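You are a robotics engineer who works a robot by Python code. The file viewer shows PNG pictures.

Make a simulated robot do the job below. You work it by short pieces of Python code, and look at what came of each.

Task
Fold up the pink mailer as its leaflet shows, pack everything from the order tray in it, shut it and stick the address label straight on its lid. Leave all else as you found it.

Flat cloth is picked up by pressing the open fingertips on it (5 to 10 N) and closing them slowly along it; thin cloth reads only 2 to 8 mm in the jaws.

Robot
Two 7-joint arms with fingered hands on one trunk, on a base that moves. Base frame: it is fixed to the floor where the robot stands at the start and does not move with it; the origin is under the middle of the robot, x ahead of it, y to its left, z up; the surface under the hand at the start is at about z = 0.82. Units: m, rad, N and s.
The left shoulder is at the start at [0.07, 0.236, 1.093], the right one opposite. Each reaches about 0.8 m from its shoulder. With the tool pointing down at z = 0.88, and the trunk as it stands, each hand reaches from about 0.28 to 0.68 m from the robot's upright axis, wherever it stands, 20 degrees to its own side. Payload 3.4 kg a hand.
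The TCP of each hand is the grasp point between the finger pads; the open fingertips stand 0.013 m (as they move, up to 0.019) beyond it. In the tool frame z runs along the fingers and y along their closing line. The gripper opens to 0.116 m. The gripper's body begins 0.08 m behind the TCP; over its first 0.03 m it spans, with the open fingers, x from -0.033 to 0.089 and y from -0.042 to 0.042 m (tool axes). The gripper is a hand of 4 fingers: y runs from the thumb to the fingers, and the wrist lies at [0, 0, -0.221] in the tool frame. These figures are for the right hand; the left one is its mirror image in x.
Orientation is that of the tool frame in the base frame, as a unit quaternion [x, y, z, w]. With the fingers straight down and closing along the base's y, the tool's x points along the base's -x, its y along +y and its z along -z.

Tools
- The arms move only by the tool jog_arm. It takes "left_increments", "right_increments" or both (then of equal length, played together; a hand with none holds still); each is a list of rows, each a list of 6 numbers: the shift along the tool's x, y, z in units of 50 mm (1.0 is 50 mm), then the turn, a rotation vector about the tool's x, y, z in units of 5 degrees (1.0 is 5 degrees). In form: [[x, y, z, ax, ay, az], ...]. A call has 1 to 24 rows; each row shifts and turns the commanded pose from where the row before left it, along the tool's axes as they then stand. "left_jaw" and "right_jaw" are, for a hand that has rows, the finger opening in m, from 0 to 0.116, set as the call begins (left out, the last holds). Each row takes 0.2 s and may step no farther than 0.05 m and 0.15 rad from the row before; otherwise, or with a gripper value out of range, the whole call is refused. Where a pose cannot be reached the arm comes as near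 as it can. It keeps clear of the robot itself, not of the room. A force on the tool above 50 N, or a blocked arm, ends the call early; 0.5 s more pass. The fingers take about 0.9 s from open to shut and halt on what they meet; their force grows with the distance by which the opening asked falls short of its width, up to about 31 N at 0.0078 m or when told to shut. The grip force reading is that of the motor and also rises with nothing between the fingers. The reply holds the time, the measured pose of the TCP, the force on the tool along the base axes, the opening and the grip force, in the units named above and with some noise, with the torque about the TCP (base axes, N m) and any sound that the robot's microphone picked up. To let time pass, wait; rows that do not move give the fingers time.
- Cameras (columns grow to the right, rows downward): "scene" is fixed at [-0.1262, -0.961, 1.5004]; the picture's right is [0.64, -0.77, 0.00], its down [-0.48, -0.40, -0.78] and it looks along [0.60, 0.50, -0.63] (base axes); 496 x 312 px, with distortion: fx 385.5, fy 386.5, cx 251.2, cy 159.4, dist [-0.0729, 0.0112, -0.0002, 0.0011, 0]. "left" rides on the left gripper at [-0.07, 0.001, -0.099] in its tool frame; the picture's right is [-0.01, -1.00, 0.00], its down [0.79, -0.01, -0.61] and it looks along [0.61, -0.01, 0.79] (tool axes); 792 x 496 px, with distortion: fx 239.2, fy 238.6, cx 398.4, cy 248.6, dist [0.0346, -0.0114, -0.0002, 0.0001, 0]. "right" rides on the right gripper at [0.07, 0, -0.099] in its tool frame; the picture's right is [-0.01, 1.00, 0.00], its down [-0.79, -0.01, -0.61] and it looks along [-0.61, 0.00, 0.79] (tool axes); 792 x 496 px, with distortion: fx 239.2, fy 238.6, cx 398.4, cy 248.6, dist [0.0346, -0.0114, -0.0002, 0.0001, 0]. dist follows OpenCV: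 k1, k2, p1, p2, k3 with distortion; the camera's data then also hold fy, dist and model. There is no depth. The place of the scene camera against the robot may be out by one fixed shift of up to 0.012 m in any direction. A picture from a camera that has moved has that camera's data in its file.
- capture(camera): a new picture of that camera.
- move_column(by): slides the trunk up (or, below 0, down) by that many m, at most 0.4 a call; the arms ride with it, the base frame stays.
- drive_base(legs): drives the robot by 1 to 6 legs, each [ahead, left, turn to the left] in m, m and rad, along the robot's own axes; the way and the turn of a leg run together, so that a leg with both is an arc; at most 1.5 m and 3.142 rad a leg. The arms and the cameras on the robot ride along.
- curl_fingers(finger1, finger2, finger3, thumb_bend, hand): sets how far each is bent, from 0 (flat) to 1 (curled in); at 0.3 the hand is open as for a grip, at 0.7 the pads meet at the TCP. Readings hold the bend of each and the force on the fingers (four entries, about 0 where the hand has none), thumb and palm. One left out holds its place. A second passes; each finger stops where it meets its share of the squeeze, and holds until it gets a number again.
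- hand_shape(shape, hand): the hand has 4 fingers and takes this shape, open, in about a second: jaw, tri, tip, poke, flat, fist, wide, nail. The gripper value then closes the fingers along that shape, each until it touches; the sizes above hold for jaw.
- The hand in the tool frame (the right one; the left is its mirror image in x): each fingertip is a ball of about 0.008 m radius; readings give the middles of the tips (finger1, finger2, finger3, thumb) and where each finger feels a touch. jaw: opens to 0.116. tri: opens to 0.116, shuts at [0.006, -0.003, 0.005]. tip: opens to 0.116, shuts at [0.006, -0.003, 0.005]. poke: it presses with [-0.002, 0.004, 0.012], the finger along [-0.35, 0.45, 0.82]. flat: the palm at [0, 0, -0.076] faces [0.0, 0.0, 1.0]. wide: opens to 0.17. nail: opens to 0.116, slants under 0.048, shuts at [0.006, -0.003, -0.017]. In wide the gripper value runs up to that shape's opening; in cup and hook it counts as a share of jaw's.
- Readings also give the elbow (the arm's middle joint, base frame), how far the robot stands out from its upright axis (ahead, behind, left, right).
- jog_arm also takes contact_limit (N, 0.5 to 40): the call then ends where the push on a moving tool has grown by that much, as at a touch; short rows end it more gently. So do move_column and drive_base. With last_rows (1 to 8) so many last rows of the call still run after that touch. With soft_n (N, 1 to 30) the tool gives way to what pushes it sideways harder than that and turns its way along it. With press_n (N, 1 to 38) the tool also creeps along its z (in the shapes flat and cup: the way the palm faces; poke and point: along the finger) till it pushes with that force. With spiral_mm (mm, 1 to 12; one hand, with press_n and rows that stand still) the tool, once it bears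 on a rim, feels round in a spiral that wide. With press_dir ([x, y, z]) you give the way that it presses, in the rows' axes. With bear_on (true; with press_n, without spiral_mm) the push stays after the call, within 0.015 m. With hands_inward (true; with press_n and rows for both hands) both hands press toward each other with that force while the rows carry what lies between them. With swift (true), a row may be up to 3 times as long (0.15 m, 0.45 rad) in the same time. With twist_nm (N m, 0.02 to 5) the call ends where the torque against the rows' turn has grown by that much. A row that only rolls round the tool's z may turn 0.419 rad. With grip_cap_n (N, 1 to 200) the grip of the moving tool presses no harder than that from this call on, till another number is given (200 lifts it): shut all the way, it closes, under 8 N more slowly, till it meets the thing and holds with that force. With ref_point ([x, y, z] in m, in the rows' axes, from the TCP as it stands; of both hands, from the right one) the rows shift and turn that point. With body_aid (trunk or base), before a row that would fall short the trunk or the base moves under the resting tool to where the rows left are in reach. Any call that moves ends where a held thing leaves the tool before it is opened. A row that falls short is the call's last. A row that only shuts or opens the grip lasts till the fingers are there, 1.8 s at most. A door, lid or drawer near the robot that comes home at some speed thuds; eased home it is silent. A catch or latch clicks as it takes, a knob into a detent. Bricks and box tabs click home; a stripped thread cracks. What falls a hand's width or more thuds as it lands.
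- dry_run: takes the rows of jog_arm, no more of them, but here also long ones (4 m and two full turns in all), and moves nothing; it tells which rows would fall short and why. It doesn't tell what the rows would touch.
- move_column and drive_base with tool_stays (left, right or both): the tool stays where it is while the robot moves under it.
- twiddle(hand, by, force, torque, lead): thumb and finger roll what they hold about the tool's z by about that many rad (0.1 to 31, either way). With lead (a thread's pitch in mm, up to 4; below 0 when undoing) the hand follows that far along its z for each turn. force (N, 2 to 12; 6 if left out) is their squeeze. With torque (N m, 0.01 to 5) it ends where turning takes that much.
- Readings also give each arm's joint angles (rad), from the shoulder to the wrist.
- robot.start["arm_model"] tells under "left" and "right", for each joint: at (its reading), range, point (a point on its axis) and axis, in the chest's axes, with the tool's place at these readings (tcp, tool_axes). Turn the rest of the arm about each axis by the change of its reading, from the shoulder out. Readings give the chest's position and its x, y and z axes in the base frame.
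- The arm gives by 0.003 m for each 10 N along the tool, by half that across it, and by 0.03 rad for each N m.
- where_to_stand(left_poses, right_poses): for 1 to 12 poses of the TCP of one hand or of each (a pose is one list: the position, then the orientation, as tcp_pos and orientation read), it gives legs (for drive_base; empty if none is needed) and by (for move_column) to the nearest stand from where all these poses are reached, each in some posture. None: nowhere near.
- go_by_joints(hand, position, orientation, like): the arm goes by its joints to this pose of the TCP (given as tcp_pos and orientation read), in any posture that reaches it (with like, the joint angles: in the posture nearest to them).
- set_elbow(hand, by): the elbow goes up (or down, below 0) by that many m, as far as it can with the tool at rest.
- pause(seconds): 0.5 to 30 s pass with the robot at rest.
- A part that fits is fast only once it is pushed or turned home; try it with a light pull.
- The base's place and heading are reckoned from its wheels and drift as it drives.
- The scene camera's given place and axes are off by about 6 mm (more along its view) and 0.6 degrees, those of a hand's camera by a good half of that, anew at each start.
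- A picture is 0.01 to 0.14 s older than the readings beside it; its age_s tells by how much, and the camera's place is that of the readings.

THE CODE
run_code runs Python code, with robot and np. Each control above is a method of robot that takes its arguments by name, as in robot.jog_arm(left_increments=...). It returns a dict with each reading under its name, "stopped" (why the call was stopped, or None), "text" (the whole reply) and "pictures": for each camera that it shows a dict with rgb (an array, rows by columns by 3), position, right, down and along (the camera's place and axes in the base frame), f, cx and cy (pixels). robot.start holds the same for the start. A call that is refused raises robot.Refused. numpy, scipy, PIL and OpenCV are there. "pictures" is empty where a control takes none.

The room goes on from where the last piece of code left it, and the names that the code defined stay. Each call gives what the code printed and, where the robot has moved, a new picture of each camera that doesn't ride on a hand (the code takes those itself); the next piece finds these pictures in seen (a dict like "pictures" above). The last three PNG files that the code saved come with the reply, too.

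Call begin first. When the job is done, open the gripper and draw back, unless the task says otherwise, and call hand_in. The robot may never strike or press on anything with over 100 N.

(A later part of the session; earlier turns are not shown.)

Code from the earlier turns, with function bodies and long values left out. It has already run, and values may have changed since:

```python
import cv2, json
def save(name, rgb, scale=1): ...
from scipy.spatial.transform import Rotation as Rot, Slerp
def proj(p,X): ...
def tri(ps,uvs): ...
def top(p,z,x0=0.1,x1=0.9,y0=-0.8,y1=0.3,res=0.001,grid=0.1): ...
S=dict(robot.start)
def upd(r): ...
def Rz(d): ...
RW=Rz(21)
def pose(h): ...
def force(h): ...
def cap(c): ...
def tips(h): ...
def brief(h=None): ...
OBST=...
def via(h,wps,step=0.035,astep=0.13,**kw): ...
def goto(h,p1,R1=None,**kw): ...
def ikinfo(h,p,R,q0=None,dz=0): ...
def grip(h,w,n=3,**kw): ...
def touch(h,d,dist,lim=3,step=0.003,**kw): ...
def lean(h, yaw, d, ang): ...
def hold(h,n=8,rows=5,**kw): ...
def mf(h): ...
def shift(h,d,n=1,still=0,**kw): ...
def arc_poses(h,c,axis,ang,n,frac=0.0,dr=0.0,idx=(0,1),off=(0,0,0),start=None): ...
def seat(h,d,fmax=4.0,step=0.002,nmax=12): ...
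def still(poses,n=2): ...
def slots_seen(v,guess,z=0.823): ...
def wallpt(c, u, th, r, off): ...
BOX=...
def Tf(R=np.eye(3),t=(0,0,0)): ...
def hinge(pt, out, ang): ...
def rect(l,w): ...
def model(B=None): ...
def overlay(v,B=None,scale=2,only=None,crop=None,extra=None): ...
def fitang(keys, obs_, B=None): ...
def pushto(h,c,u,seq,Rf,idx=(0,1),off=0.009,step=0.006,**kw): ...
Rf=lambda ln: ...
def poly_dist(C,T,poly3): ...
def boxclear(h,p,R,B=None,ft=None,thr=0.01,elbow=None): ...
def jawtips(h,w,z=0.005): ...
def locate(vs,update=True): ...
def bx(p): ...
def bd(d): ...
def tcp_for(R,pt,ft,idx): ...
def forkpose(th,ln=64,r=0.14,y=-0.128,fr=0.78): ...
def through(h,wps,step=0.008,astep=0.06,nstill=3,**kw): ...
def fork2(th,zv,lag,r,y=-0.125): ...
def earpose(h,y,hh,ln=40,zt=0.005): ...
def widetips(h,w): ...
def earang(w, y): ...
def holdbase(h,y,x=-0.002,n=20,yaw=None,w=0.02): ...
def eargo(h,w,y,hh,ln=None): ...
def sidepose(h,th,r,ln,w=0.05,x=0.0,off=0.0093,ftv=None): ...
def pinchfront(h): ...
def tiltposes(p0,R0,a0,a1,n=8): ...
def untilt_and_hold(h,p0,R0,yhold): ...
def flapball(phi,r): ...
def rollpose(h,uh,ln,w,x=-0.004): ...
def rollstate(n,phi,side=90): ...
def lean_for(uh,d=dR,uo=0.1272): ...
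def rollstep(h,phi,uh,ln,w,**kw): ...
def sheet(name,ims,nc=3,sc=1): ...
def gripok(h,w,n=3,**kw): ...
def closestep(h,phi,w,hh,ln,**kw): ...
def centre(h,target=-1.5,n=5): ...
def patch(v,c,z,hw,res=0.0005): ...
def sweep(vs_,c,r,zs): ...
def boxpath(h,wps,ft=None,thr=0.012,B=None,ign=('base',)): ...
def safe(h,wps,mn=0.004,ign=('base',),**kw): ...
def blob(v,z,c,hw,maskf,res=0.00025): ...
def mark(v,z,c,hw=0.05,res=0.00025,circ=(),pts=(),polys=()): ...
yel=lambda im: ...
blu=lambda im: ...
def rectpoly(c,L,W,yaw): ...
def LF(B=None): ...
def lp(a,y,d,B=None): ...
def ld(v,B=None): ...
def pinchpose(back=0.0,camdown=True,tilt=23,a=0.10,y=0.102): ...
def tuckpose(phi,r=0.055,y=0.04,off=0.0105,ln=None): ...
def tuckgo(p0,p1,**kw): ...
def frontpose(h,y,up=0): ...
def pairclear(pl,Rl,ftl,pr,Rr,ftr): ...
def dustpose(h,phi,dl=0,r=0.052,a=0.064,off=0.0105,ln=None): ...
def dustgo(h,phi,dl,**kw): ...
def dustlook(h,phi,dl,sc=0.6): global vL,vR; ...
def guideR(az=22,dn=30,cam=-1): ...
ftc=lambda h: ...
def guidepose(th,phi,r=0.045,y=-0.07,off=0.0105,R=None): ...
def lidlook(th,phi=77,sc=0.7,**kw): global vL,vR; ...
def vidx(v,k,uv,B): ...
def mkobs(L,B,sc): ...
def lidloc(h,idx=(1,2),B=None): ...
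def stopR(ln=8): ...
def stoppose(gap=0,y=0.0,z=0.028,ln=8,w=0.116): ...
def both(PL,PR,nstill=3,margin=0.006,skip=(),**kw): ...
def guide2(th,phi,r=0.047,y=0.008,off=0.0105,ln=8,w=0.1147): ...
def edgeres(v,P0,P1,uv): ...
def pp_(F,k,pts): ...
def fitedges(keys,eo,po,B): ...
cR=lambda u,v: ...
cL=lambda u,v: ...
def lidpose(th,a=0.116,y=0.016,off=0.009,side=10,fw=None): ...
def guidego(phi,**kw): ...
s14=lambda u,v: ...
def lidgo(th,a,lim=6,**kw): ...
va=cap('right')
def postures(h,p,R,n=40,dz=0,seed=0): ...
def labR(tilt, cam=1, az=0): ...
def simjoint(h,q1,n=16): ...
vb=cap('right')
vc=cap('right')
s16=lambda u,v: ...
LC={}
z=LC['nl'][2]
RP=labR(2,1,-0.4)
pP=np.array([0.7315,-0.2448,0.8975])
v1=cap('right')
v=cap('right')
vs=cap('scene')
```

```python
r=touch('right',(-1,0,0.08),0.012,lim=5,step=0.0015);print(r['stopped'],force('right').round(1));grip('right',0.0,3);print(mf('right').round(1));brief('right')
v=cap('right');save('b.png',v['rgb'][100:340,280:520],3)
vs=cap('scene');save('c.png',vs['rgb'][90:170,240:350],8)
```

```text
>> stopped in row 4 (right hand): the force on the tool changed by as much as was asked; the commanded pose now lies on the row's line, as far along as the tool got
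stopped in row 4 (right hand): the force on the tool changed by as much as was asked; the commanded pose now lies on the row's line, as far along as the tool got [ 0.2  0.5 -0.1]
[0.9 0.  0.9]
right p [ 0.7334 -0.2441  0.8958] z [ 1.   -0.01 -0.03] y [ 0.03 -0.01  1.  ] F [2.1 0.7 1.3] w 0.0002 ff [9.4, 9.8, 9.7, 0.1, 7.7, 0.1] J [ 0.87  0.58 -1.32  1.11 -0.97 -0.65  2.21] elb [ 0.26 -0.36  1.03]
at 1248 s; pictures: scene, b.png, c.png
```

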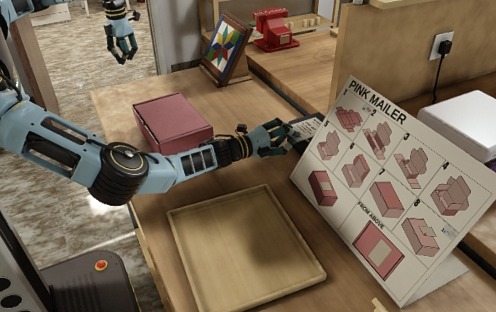

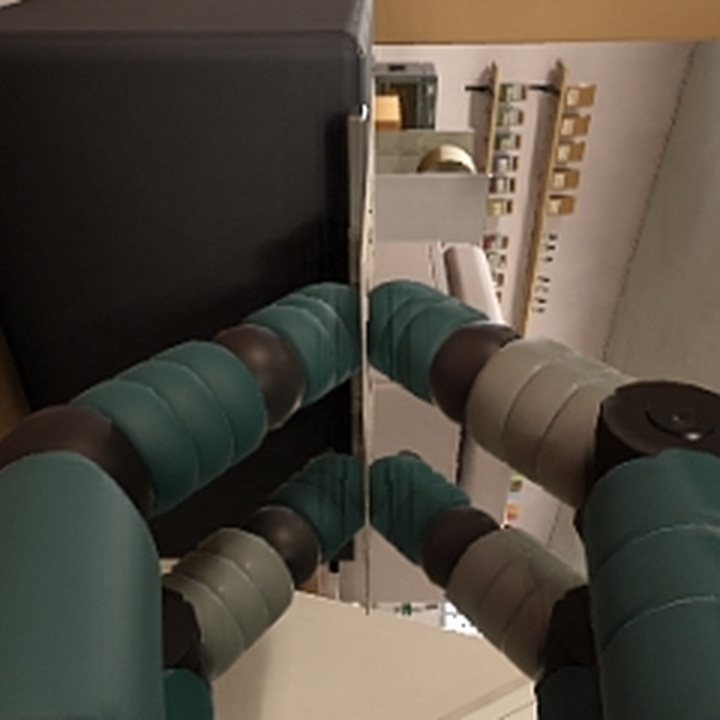

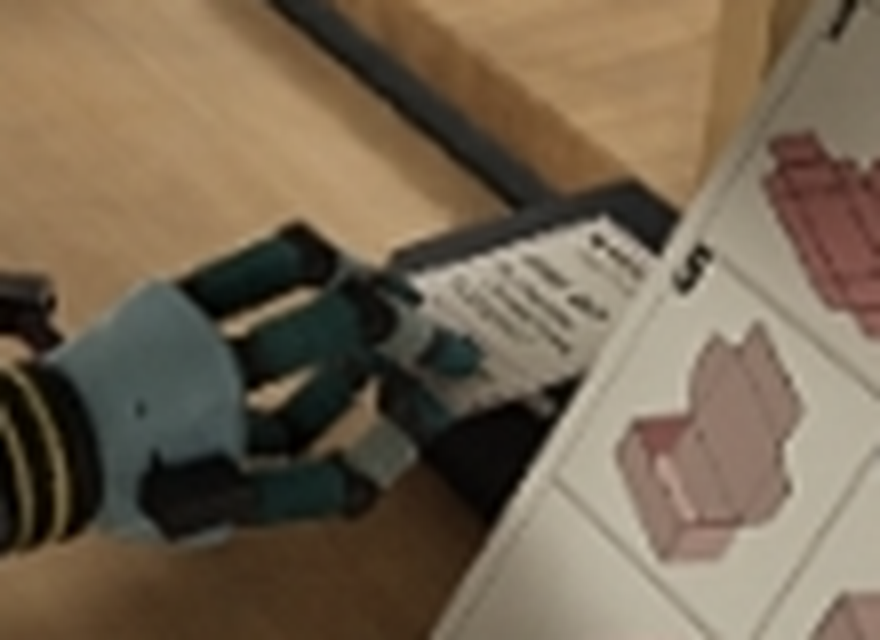

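```python
r=touch('right',(-0.15,0,1),0.010,lim=4,step=0.001);print(r['stopped'],force('right').round(1));grip('right',0.0,3);print(mf('right').round(1),RW.apply(S['right_moment']).round(2));brief('right')
v=cap('right');save('b.png',v['rgb'][100:340,280:520],3)
vs=cap('scene');save('c.png',vs['rgb'][90:170,240:350],8)
```

```text
None [ 0.1 -0.9  0.1]
[-0.   0.  -0.3] [0.   0.02 0.01]
right p [ 0.7315 -0.2441  0.9053] z [ 1.   -0.01 -0.04] y [ 0.04 -0.01  1.  ] F [ 0.  -0.3  0.5] w 0.0002 ff [8.2, 10.1, 10.5, 0.0, 8.0, 0.1] J [ 0.87  0.61 -1.31  1.17 -0.92 -0.66  2.15] elb [ 0.26 -0.37  1.04]
at 1252 s; pictures: scene, b.png, c.png
```

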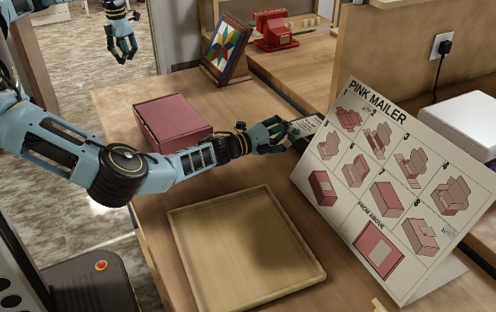

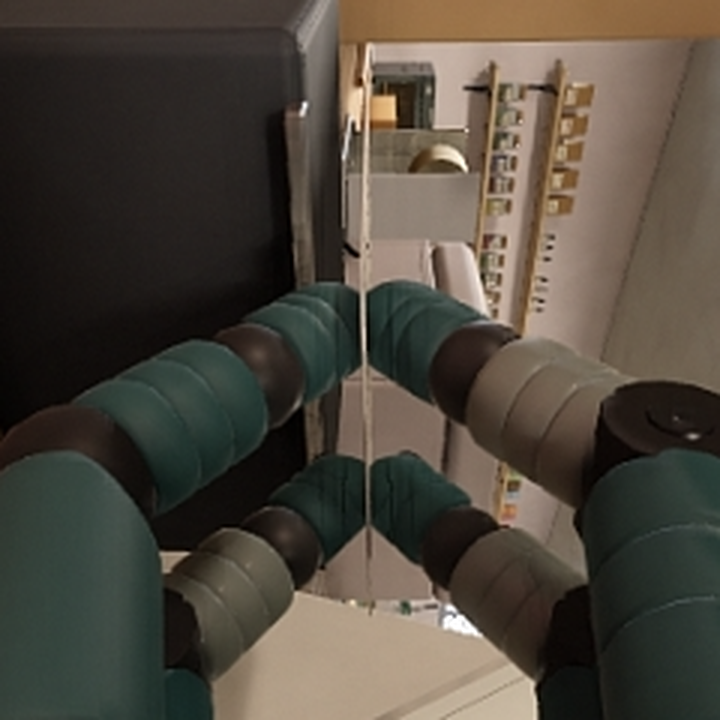

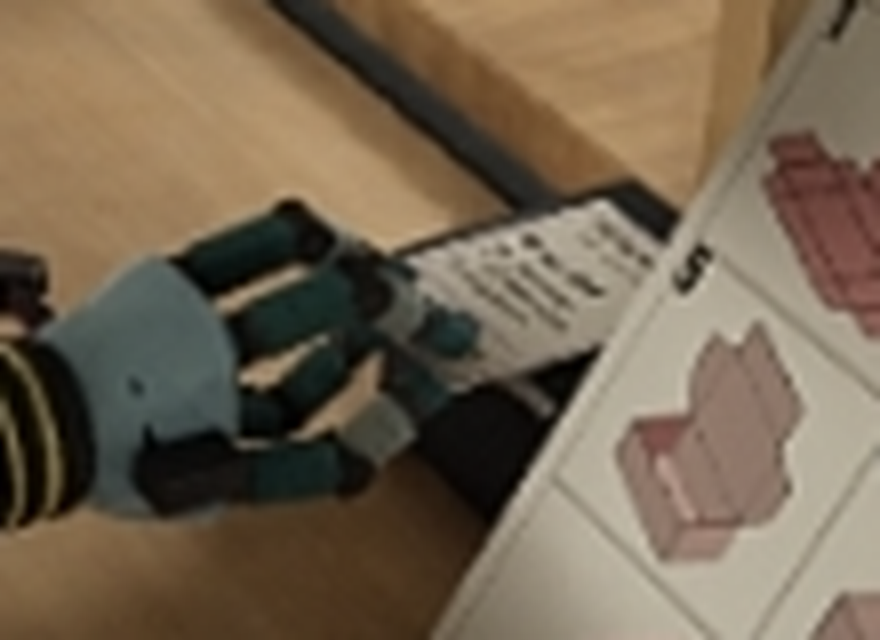

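```python
R=pose('right')[1]
safe('right',[((0.73,-0.244,0.935),R),((0.66,-0.22,0.97),labR(10,1)),((0.60,-0.18,0.99),labR(18,1))],step=0.015)
grip('right',0.0,2);brief('right')
print(S['robot x, y, heading'])
r=robot.drive_base(legs=[[-0.08,0,0]]);upd(r);print(r['stopped'],S['robot x, y, heading']);brief()
v=cap('right');save('b.png',v['rgb'],1.3)
```

```text
right p [ 0.6001 -0.1789  0.9915] z [ 0.95  0.   -0.3 ] y [0.3  0.01 0.95] F [-0.1 -0.5 -0.1] w 0.0002 ff [8.2, 10.4, 10.4, 0.1, 8.2, 0.0] J [ 1.    0.94 -1.35  2.07 -0.1  -1.12  1.49] elb [ 0.23 -0.44  1.09]
[-0.0019, -0.0004, -0.365]
None [-0.0733, 0.0276, -0.362]
left p [0.3426 0.2692 0.9815] z [ 0.    0.01 -1.  ] y [-0.5   0.87  0.  ] F [-0.  -0.4  0.2] w 0.0001 ff [0.0, 0.0, 0.0, 0.0, 0.1, 0.0] J [ 1.34  1.17 -1.24  2.05 -1.61  1.71 -0.2 ] elb [0.12 0.48 1.16]
right p [ 0.5198 -0.1806  0.9884] z [ 0.95  0.   -0.3 ] y [0.3  0.01 0.95] F [-0.  -1.1 -0.3] w 0.0002 ff [8.1, 10.3, 10.4, 0.1, 8.2, 0.1] J [ 1.    0.94 -1.35  2.07 -0.1  -1.11  1.49] elb [ 0.15 -0.44  1.09]
at 1257 s; pictures: scene, b.png
```

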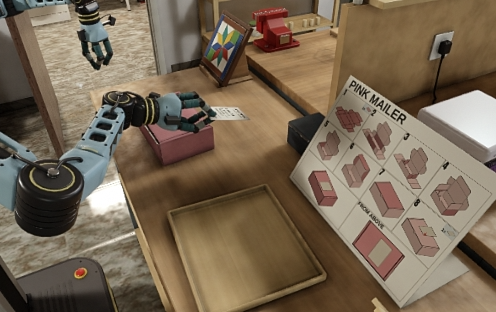

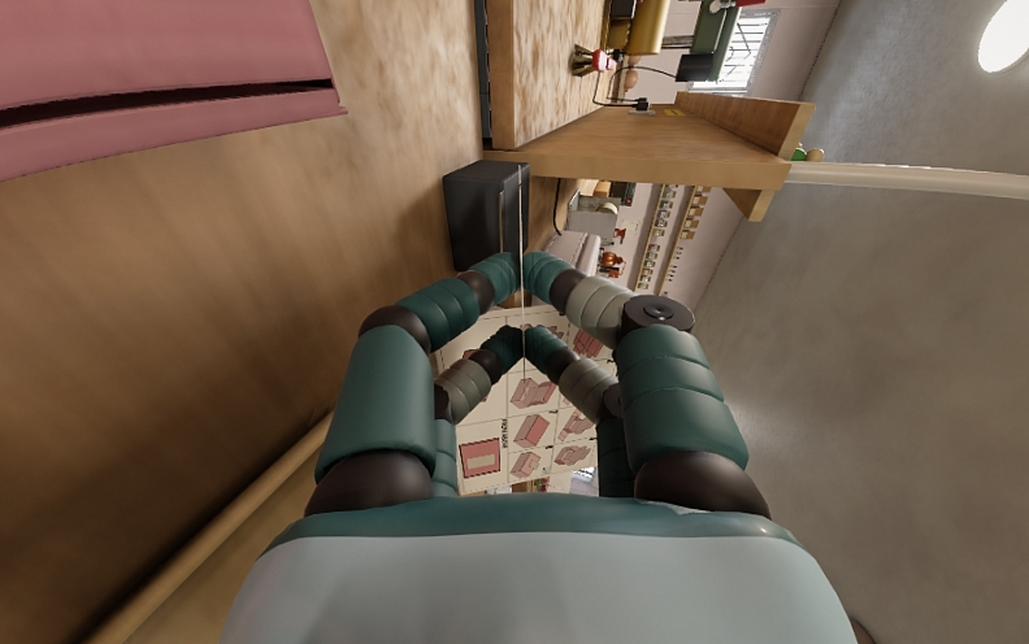

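```python
gripok('left',0.116,5)
RV=lean('left',0,[1,0],37)
safe('left',[((0.36,0.2,1.03),lean('left',10,[1,0],20)),((0.38,0.04,1.02),RV)]);grip('left',0.116,3);brief('left')
vL=cap('left');vtop1=vL
save('a.png',overlay(vL,scale=2,only=['lid','front','strip','back']),0.8)
save('b.png',top(vL,0.9005,0.37,0.58,-0.14,0.14,0.00025,0))
```

```text
left p [0.3805 0.0413 1.0216] z [ 0.6 -0.  -0.8] y [ 0.  1. -0.] F [-0.3 -0.6  0.5] w 0.1156 ff [0.0, 0.0, 0.0, 0.1, 0.0, 0.1] J [ 1.45  0.5  -1.42  2.17 -2.26  1.73 -0.02] elb [0.24 0.34 1.16]
at 1262 s; pictures: scene, a.png, b.png
```

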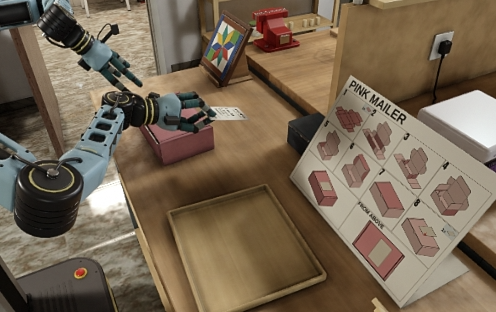

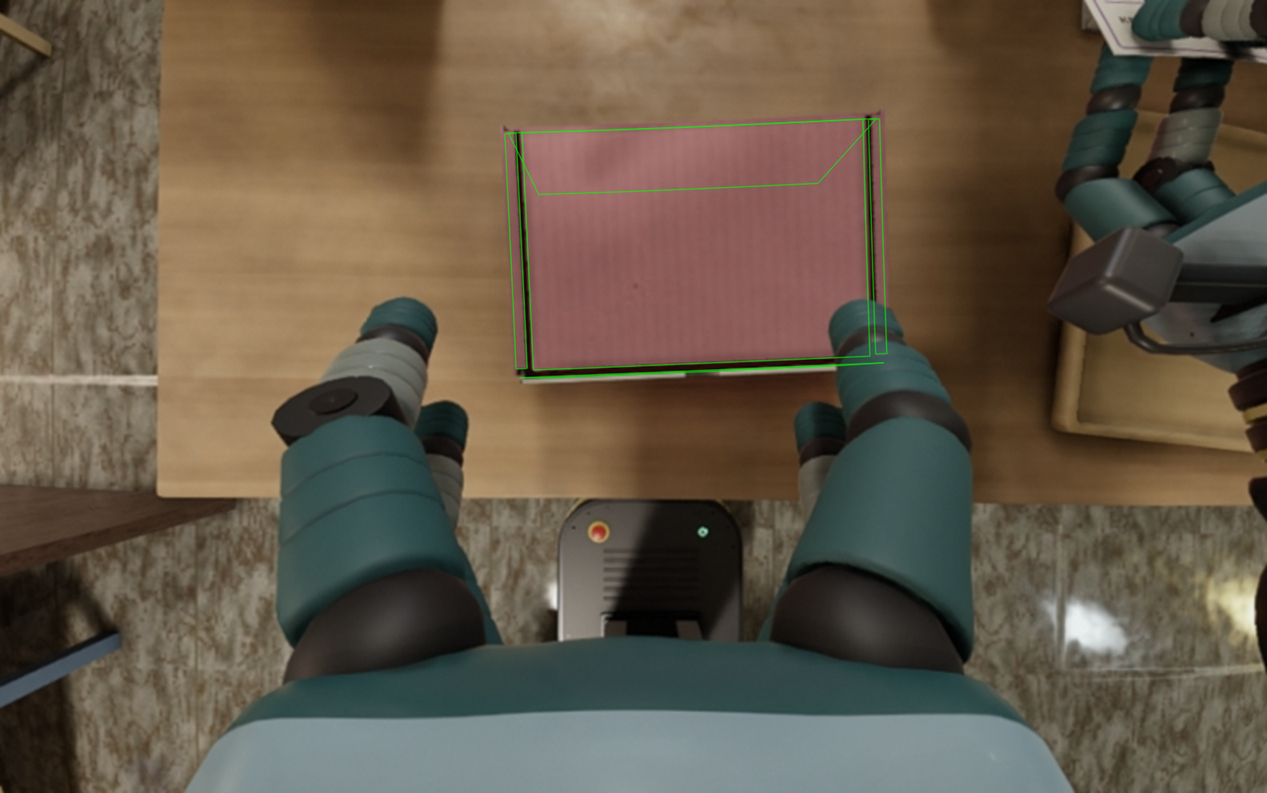

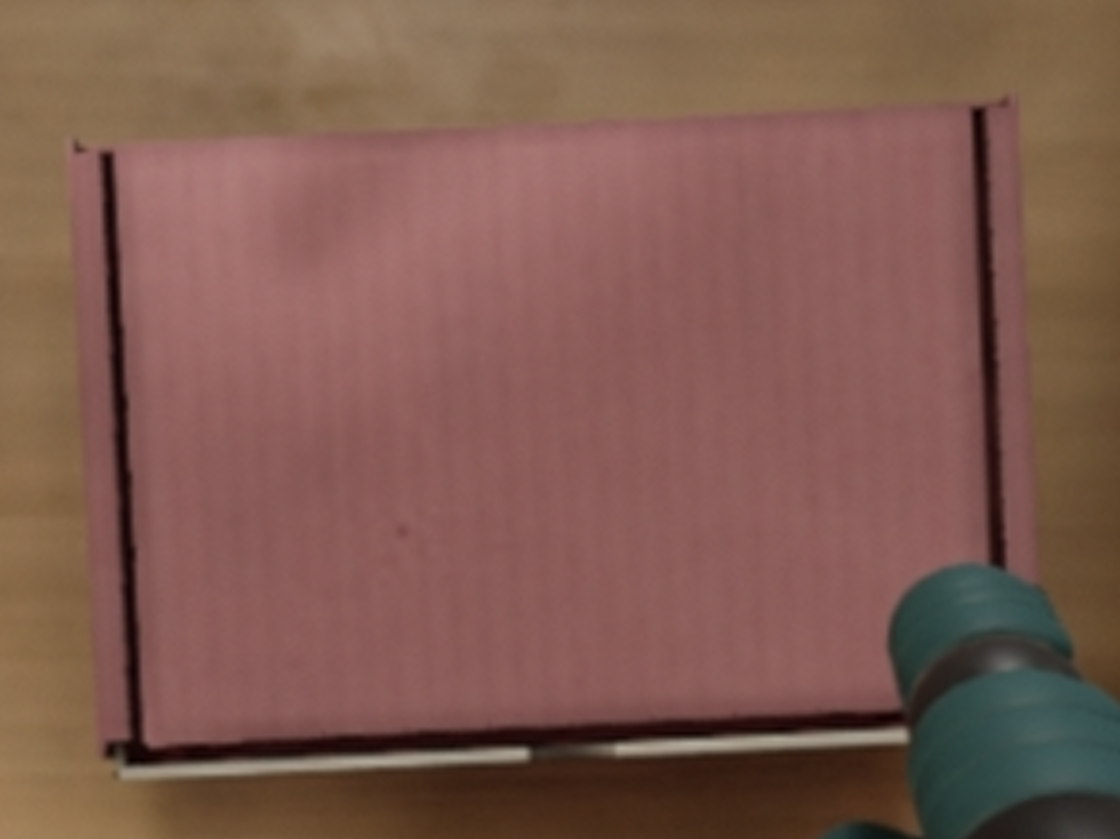

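```python
vs=cap('scene')
src=np.float32([(922,551),(1010,656),(960,699),(882,589)])/2.5
dst=np.float32([(100,100),(580,100),(580,410),(100,410)])
im=cv2.warpPerspective(vs['rgb'],cv2.getPerspectiveTransform(src-0.3,dst),(680,510),flags=cv2.INTER_CUBIC);save('c.png',im)
BOX['yaw']=2.9
LCEN=np.array([0.4731,0.0005,0.9005])+Rz(2.9).apply([0,-0.019,0])
TILT=18
def labpose(up=0,tilt=TILT,az=2.9,d=(0,0,0),far=0.1055):
    R=labR(tilt,1,az);fe=LCEN+Rz(2.9).apply([0.057,0,0])+np.array(d)+[0,0,up]
    return fe-R.apply([0,0,far]),R
safe('left',[((0.47,0.16,1.09),lean('left',30,[0.866,0.5],15))])
p,R=labpose(0.04);ikinfo('right',p,R);ikinfo('right',*labpose(0))
print(boxclear('right',*labpose(0)))
safe('right',[((0.47,-0.10,0.99),labR(18,1,2)),(p,R)],step=0.02);grip('right',0.0,3);brief('right')
vL=cap('left');save('a.png',vL['rgb'],1.4)
```

```text
right err 0.0000 q [ 0.76  0.46 -1.35  2.09 -0.38 -1.5   1.36] margin 0.42 j4 elb [ 0.17 -0.33  1.01]
right err 0.0000 q [ 0.69  0.46 -1.39  2.01 -0.47 -1.43  1.42] margin 0.50 j4 elb [ 0.16 -0.33  0.99]
{'front': (0.002, 'f'), 'lid': (0.0029, 'f'), 'tuck': (0.0029, 'f')}
right p [ 0.4298 -0.018   0.9733] z [ 0.95  0.05 -0.32] y [0.31 0.02 0.95] F [ 0.3 -0.7 -0.2] w 0.0002 ff [8.0, 10.9, 10.9, 0.0, 8.0, 0.1] J [ 0.92  0.47 -1.49  2.1  -0.29 -1.56  1.47] elb [ 0.2  -0.33  1.03]
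at 1268 s; pictures: scene, c.png, a.png
```

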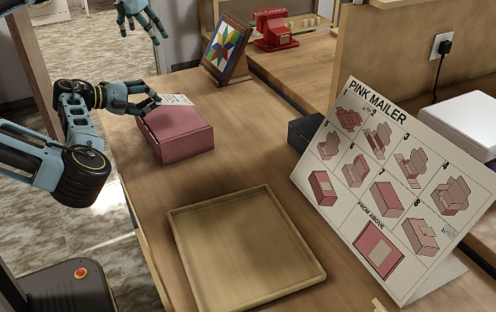

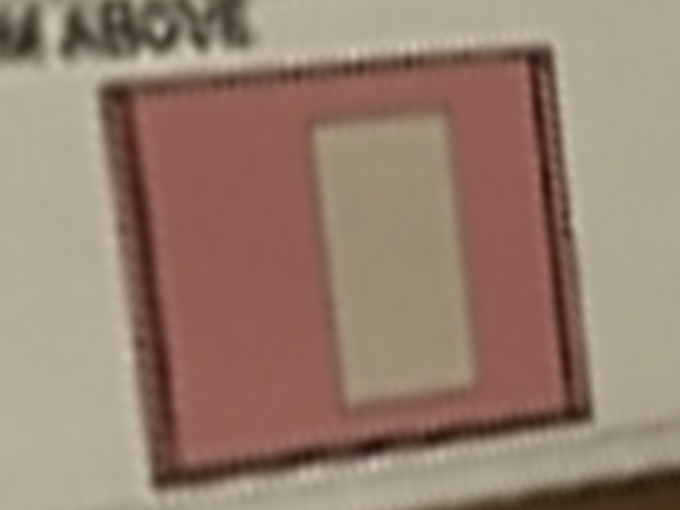

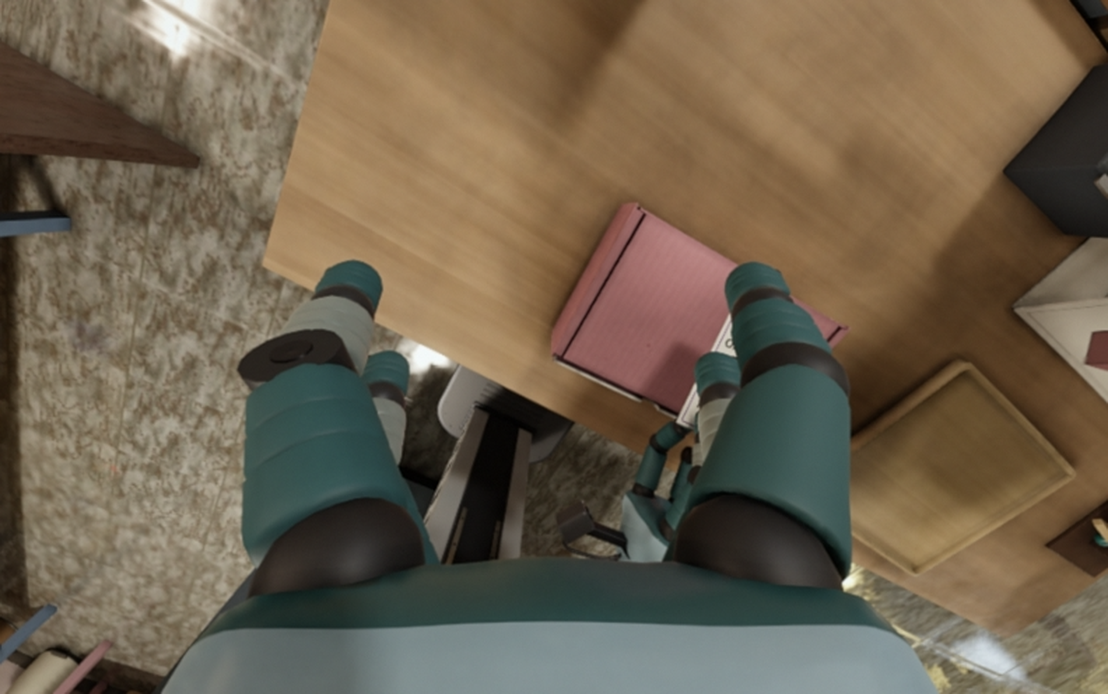

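```python
R1=lean('left',0,[1,0],25)
safe('left',[((0.47,0.06,1.10),R1),((0.47,-0.01,1.09),R1)]);grip('left',0.116,3);brief('left');w1=cap('left')
R2=lean('left',90,[0,-1],20)
safe('left',[((0.48,0.06,1.08),lean('left',45,[0.7,-0.7],20)),((0.49,0.07,1.02),R2)]);grip('left',0.116,3);brief('left');w2=cap('left')
p,R=pose('right')
def labcorners(p,R,far=0.1055,yaw=0,dx=0):
    return np.array([p+R.apply(np.array([dx,0,0])+Rot.from_euler('y',yaw,degrees=True).apply([a*0.038,0,far-b*0.114])) for a,b in((1,0),(-1,0),(-1,1),(1,1))])
LCn=labcorners(p,R)
def ovl(v,polys,sc=3,crop=None):
    im=cv2.resize(v['rgb'],None,fx=sc,fy=sc,interpolation=cv2.INTER_CUBIC)
    for pl in polys:
        P=np.vstack([np.linspace(a,b,10) for a,b in zip(pl,np.roll(pl,-1,0))]);uv=(proj(v,P)+0.5)*sc-0.5
        cv2.polylines(im,[(uv*16).astype(np.int32)],True,(0,255,0),1,cv2.LINE_AA,4)
    if crop: im=im[crop[1]*sc:crop[3]*sc,crop[0]*sc:crop[2]*sc]
    return im
lidrect=np.array([np.array([0.4731,0.0005,0.9005])+Rz(2.9).apply([a*0.075,b*0.1077,0]) for a,b in((1,1),(1,-1),(-1,-1),(-1,1))])
save('a.png',ovl(w1,[LCn,lidrect],4,(260,130,540,360)));save('b.png',ovl(w2,[LCn,lidrect],4,(260,130,540,400)))
```

```text
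left p [ 0.47   -0.0109  1.0896] z [ 0.43  0.   -0.9 ] y [-0.  1. -0.] F [0.1 0.6 0.3] w 0.1156 ff [0.0, 0.0, 0.0, 0.0, 0.0, 0.0] J [ 1.7   0.21 -1.4   1.47 -1.88  1.63 -0.35] elb [0.26 0.27 1.23]
left p [0.491  0.0706 1.0201] z [-0.   -0.34 -0.94] y [-1.  0.  0.] F [0.6 0.1 0.6] w 0.1156 ff [0.1, 0.0, 0.0, 0.0, 0.1, 0.1] J [ 1.43  0.41 -1.18  1.21 -1.56  1.59  0.77] elb [0.25 0.32 1.16]
at 1275 s; pictures: scene, a.png, b.png
```

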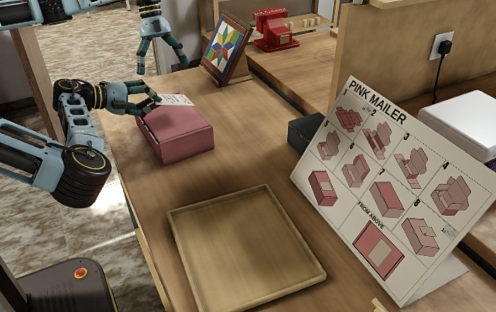

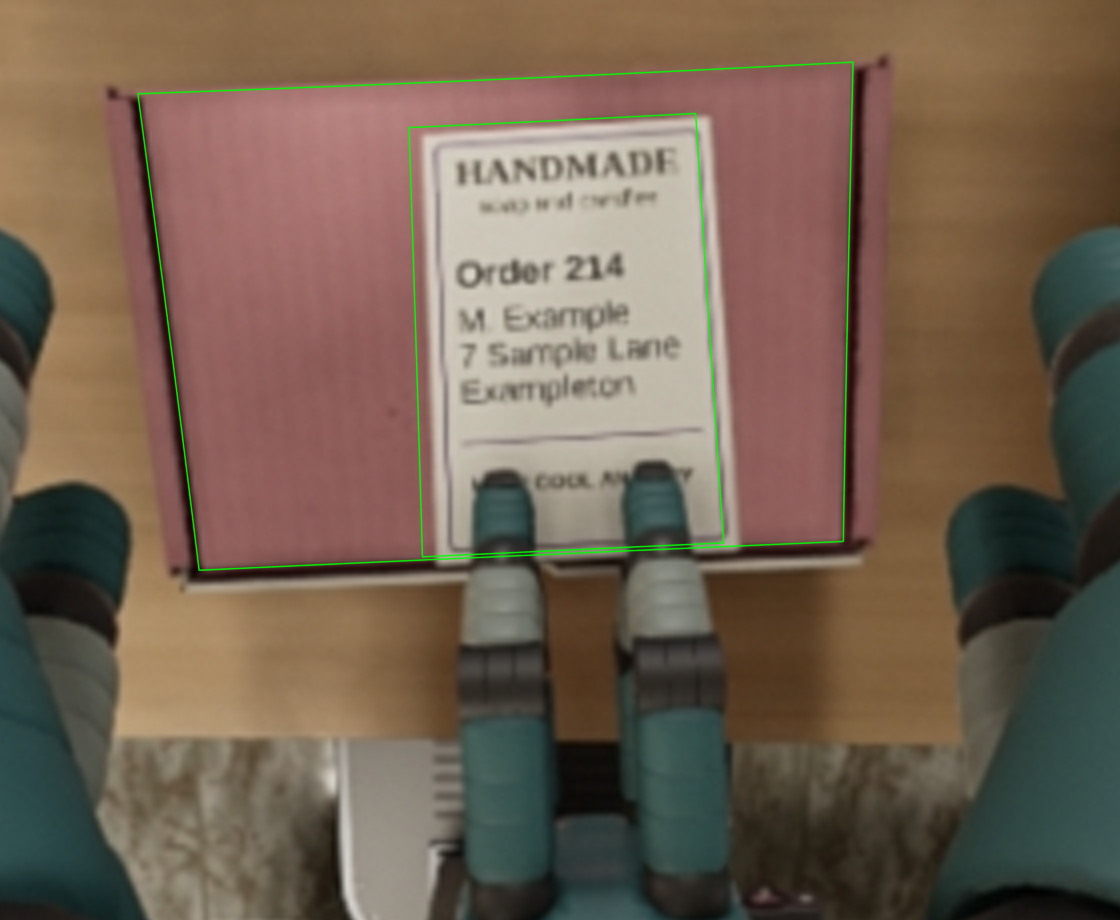

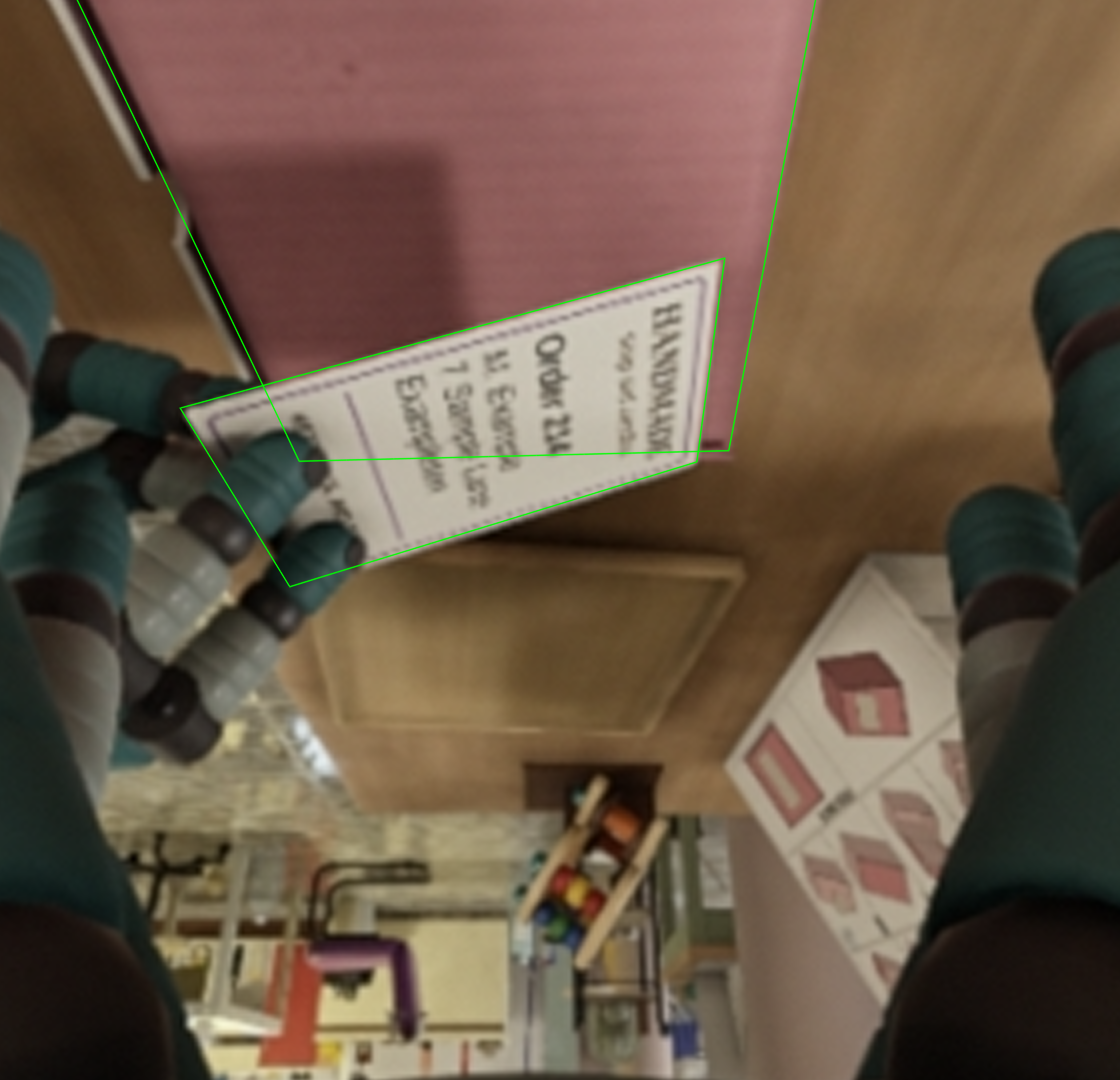

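```python
DL=(0,0.0022,0);TILT=20
p,R=labpose(0.004,tilt=20,d=DL)
print(boxclear('right',*labpose(-0.001,tilt=20,d=DL)))
safe('right',[(p+[0,0,0.015],R),(p,R)],step=0.006,mn=0.002);grip('right',0.0,3);brief('right')
q,Q=pose('right');print((q-p).round(4),np.rad2deg((Q*R.inv()).as_rotvec()).round(2))
w2=cap('left')
safe('left',[((0.48,0.06,1.06),lean('left',45,[0.7,-0.7],20)),((0.475,0.0,1.06),R1)]);grip('left',0.116,3);w1=cap('left')
LCn=labcorners(*pose('right'));print(LCn.round(4))
tgt=np.array([LCEN+Rz(2.9).apply([a*0.057,b*0.038,0]) for a,b in((1,1),(1,-1),(-1,-1),(-1,1))]);print(tgt.round(4))
save('a.png',ovl(w1,[tgt,lidrect],4,(250,110,550,360)));save('b.png',ovl(w2,[LCn,tgt,lidrect],4,(260,100,540,300)))
```

```text
{'front': (0.0054, 'f'), 'lid': (0.0062, 'f'), 'tuck': (0.0062, 'f')}
box clearance {'front': (0.009, 'f', [0.432, -0.018, 0.941]), 'lid': (0.0111, 'f', [0.432, -0.018, 0.941]), 'tuck': (0.0111, 'f', [0.432, -0.018, 0.941])}
right p [ 0.4318 -0.0197  0.9397] z [ 0.94  0.05 -0.34] y [0.34 0.01 0.94] F [-0.8 -0.1  0.9] w 0.0002 ff [8.1, 10.0, 9.8, 0.0, 8.3, 0.0] J [ 0.87  0.47 -1.51  2.04 -0.33 -1.5   1.51] elb [ 0.18 -0.33  1.02]
[-0.0002 -0.0012 -0.0009] [ 0.29 -0.35  0.07]
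[[ 0.5288  0.0231  0.9048]
 [ 0.5327 -0.0528  0.9045]
 [ 0.4255 -0.0586  0.9428]
 [ 0.4215  0.0173  0.9431]]
[[ 0.5291  0.0224  0.9005]
 [ 0.5329 -0.0535  0.9005]
 [ 0.4191 -0.0593  0.9005]
 [ 0.4152  0.0166  0.9005]]
at 1282 s; pictures: scene, a.png, b.png
```

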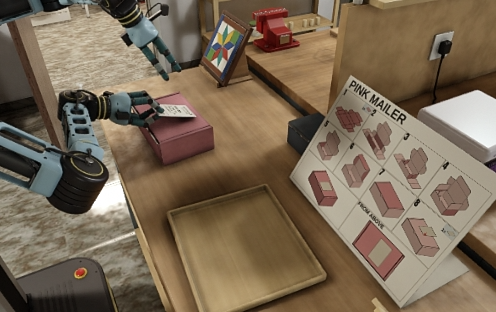

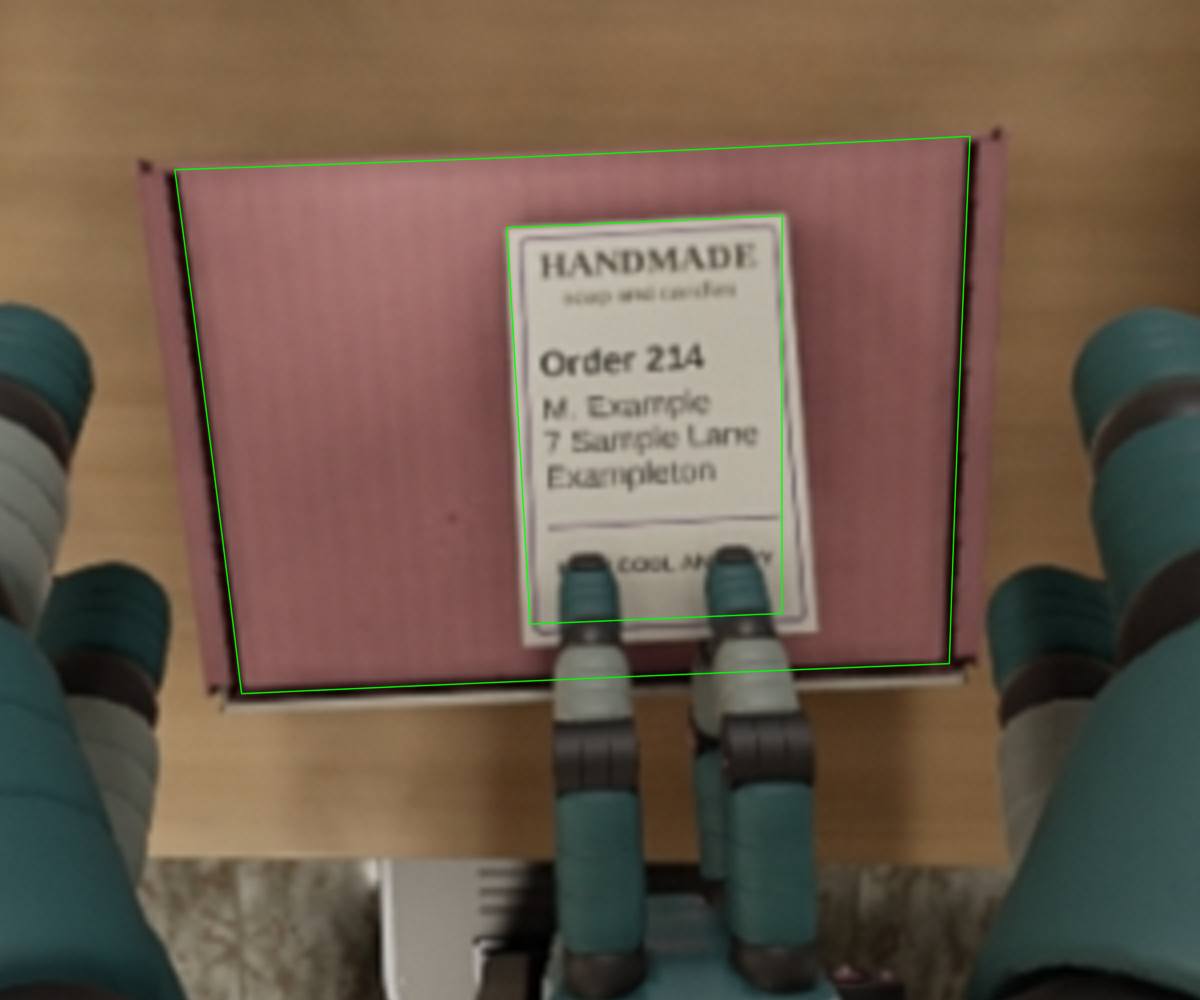

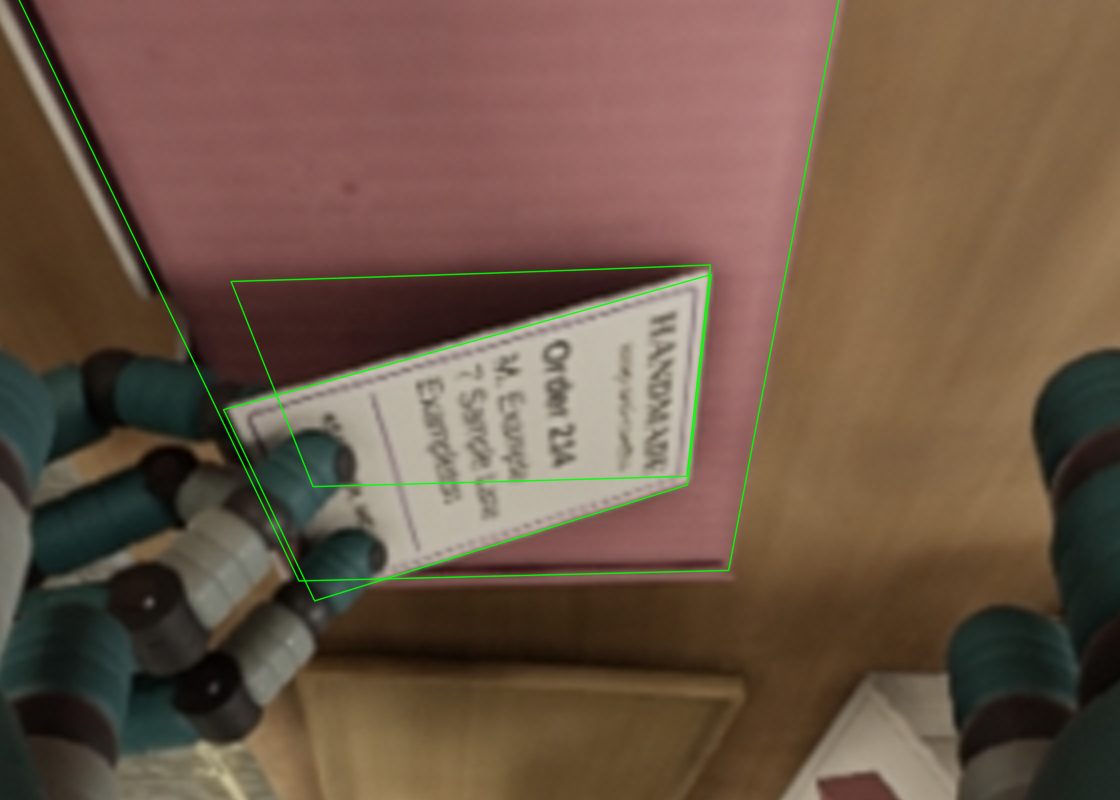

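```python
safe('left',[((0.50,0.03,1.03),lean('left',45,[0.7,-0.7],10))],jaw=0.116)
gripok('left',0.0,5)
RT_=lean('left',92.9,bd([1,0,0]),8)
fe=LCEN+Rz(2.9).apply([0.057-0.0025,0,0]);pt=fe+[0,0,0.0105]-RT_.apply([0,0,0.004])
ikinfo('left',pt,RT_);print(pairclear(pt,RT_,ftc('left'),*pose('right'),ftc('right')))
via('left',[(pt+[0,0,0.06],RT_),(pt+[0,0,0.014],RT_)],step=0.015);grip('left',0.0,2);brief('left')
shift('right',(0,0,-0.0048),3,3);print(mf('right').round(1));brief('right')
v=cap('left');save('a.png',ovl(v,[tgt,lidrect],2),0.8)
v=cap('right');save('b.png',v['rgb'],1.3)
```

```text
left err 0.0000 q [ 1.47 -0.16 -1.56  0.59 -1.75  1.4   0.81] margin 0.24 j2 elb [0.26 0.17 1.16]
(0.0279, 'tip', 'f')
left p [ 0.5274 -0.0155  0.929 ] z [ 0.14  0.   -0.99] y [-0.99 -0.05 -0.14] F [-1.2 -0.4  0. ] w 0.0003 ff [0.1, 0.0, 0.0, 0.1, 0.1, 0.0] J [ 1.45 -0.12 -1.43  0.66 -1.88  1.47  0.83] elb [0.25 0.17 1.15]
[ 0.3 -0.2 -0.2]
right p [ 0.4317 -0.0191  0.9341] z [ 0.94  0.05 -0.33] y [0.33 0.01 0.94] F [ 0.  -0.4  0.5] w 0.0002 ff [8.2, 10.0, 10.0, 0.0, 8.3, 0.1] J [ 0.88  0.46 -1.53  2.03 -0.33 -1.5   1.53] elb [ 0.19 -0.33  1.02]
code167:13: RuntimeWarning: invalid value encountered in cast
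  cv2.polylines(im,[(uv*16).astype(np.int32)],True,(0,255,0),1,cv2.LINE_AA,4)
at 1296 s; pictures: scene, a.png, b.png
```

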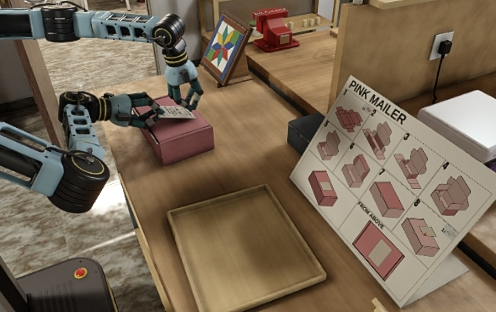

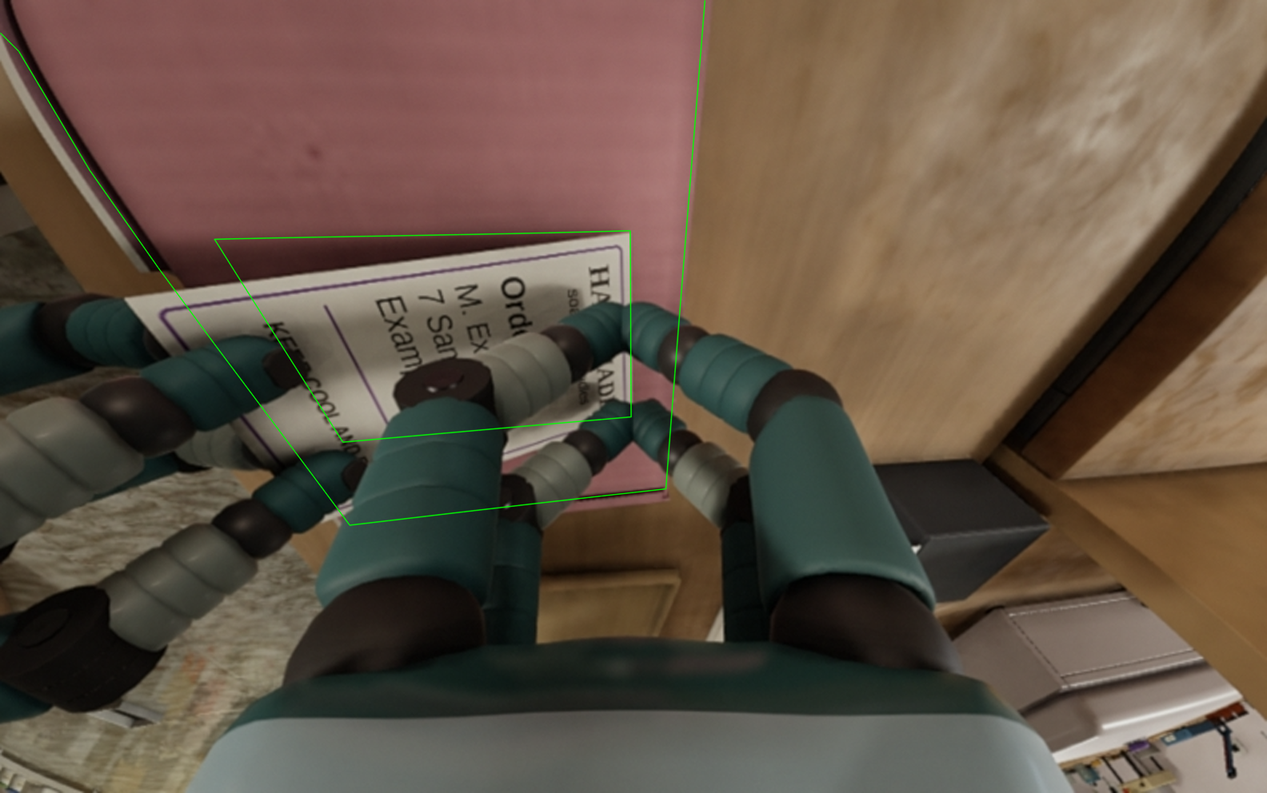

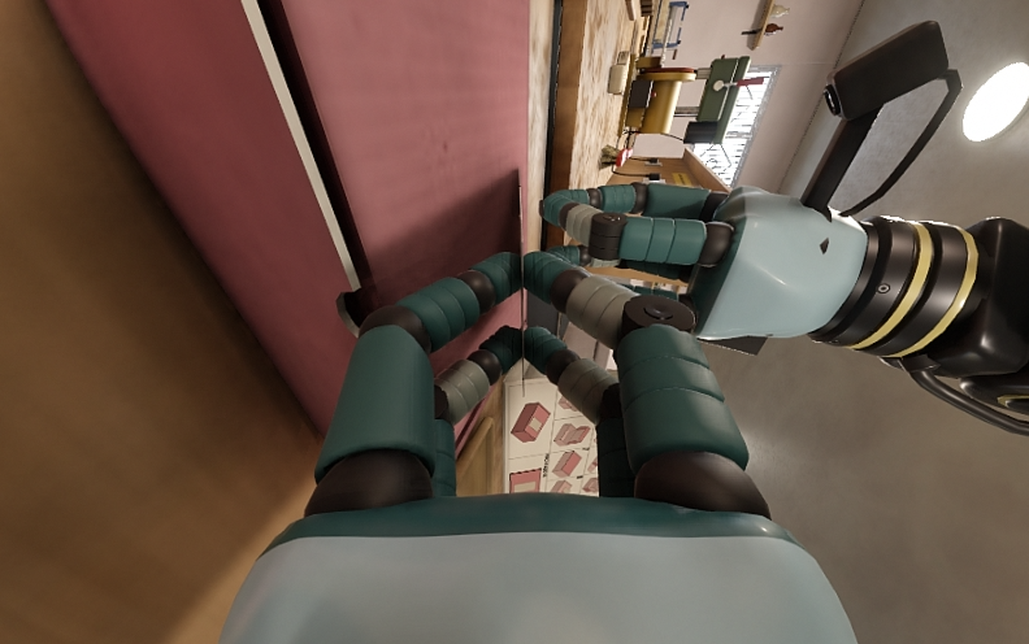

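```python
shift('left',(-0.003,0,-0.004),2,1)
r=touch('left',(0,0,-1),0.018,lim=2,step=0.0015);brief('left');print(tips('left'))
hold('left',3,5);print(mf('left').round(1),force('right').round(1));brief('left');print(tips('left'))
v=cap('left');save('a.png',ovl(v,[tgt],2),0.8)
v=cap('right');save('b.png',v['rgb'][80:330,250:560],3)
```

```text
>> stopped in row 8 (left hand): the force on the tool changed by as much as was asked; the commanded pose now lies on the row's line, as far along as the tool got
left p [ 0.5242 -0.0153  0.916 ] z [ 0.14  0.   -0.99] y [-0.99 -0.05 -0.14] F [-0.1  0.5 -0.2] w 0.0003 ff [0.0, 0.1, 0.0, 0.0, 0.0, 0.0] J [ 1.43 -0.11 -1.44  0.68 -1.88  1.46  0.84] elb [0.26 0.18 1.15]
[[ 0.5165  0.0035  0.9111]
 [ 0.5221 -0.0348  0.9109]
 [ 0.5311 -0.0345  0.9122]
 [ 0.5257  0.0038  0.9132]]
[0.7 0.5 2.1] [-0.9 -0.4 -0.4]
left p [ 0.526  -0.0146  0.9152] z [ 0.14  0.01 -0.99] y [-0.99 -0.05 -0.14] F [0.8 0.6 4.4] w 0.0003 ff [0.0, 0.0, 0.1, 0.0, 0.0, 0.0] J [ 1.43 -0.12 -1.44  0.67 -1.88  1.45  0.83] elb [0.25 0.17 1.15]
[[ 0.5184  0.0042  0.9103]
 [ 0.5238 -0.0341  0.91  ]
 [ 0.5328 -0.0339  0.9114]
 [ 0.5275  0.0045  0.9124]]
at 1300 s; pictures: scene, a.png, b.png
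```

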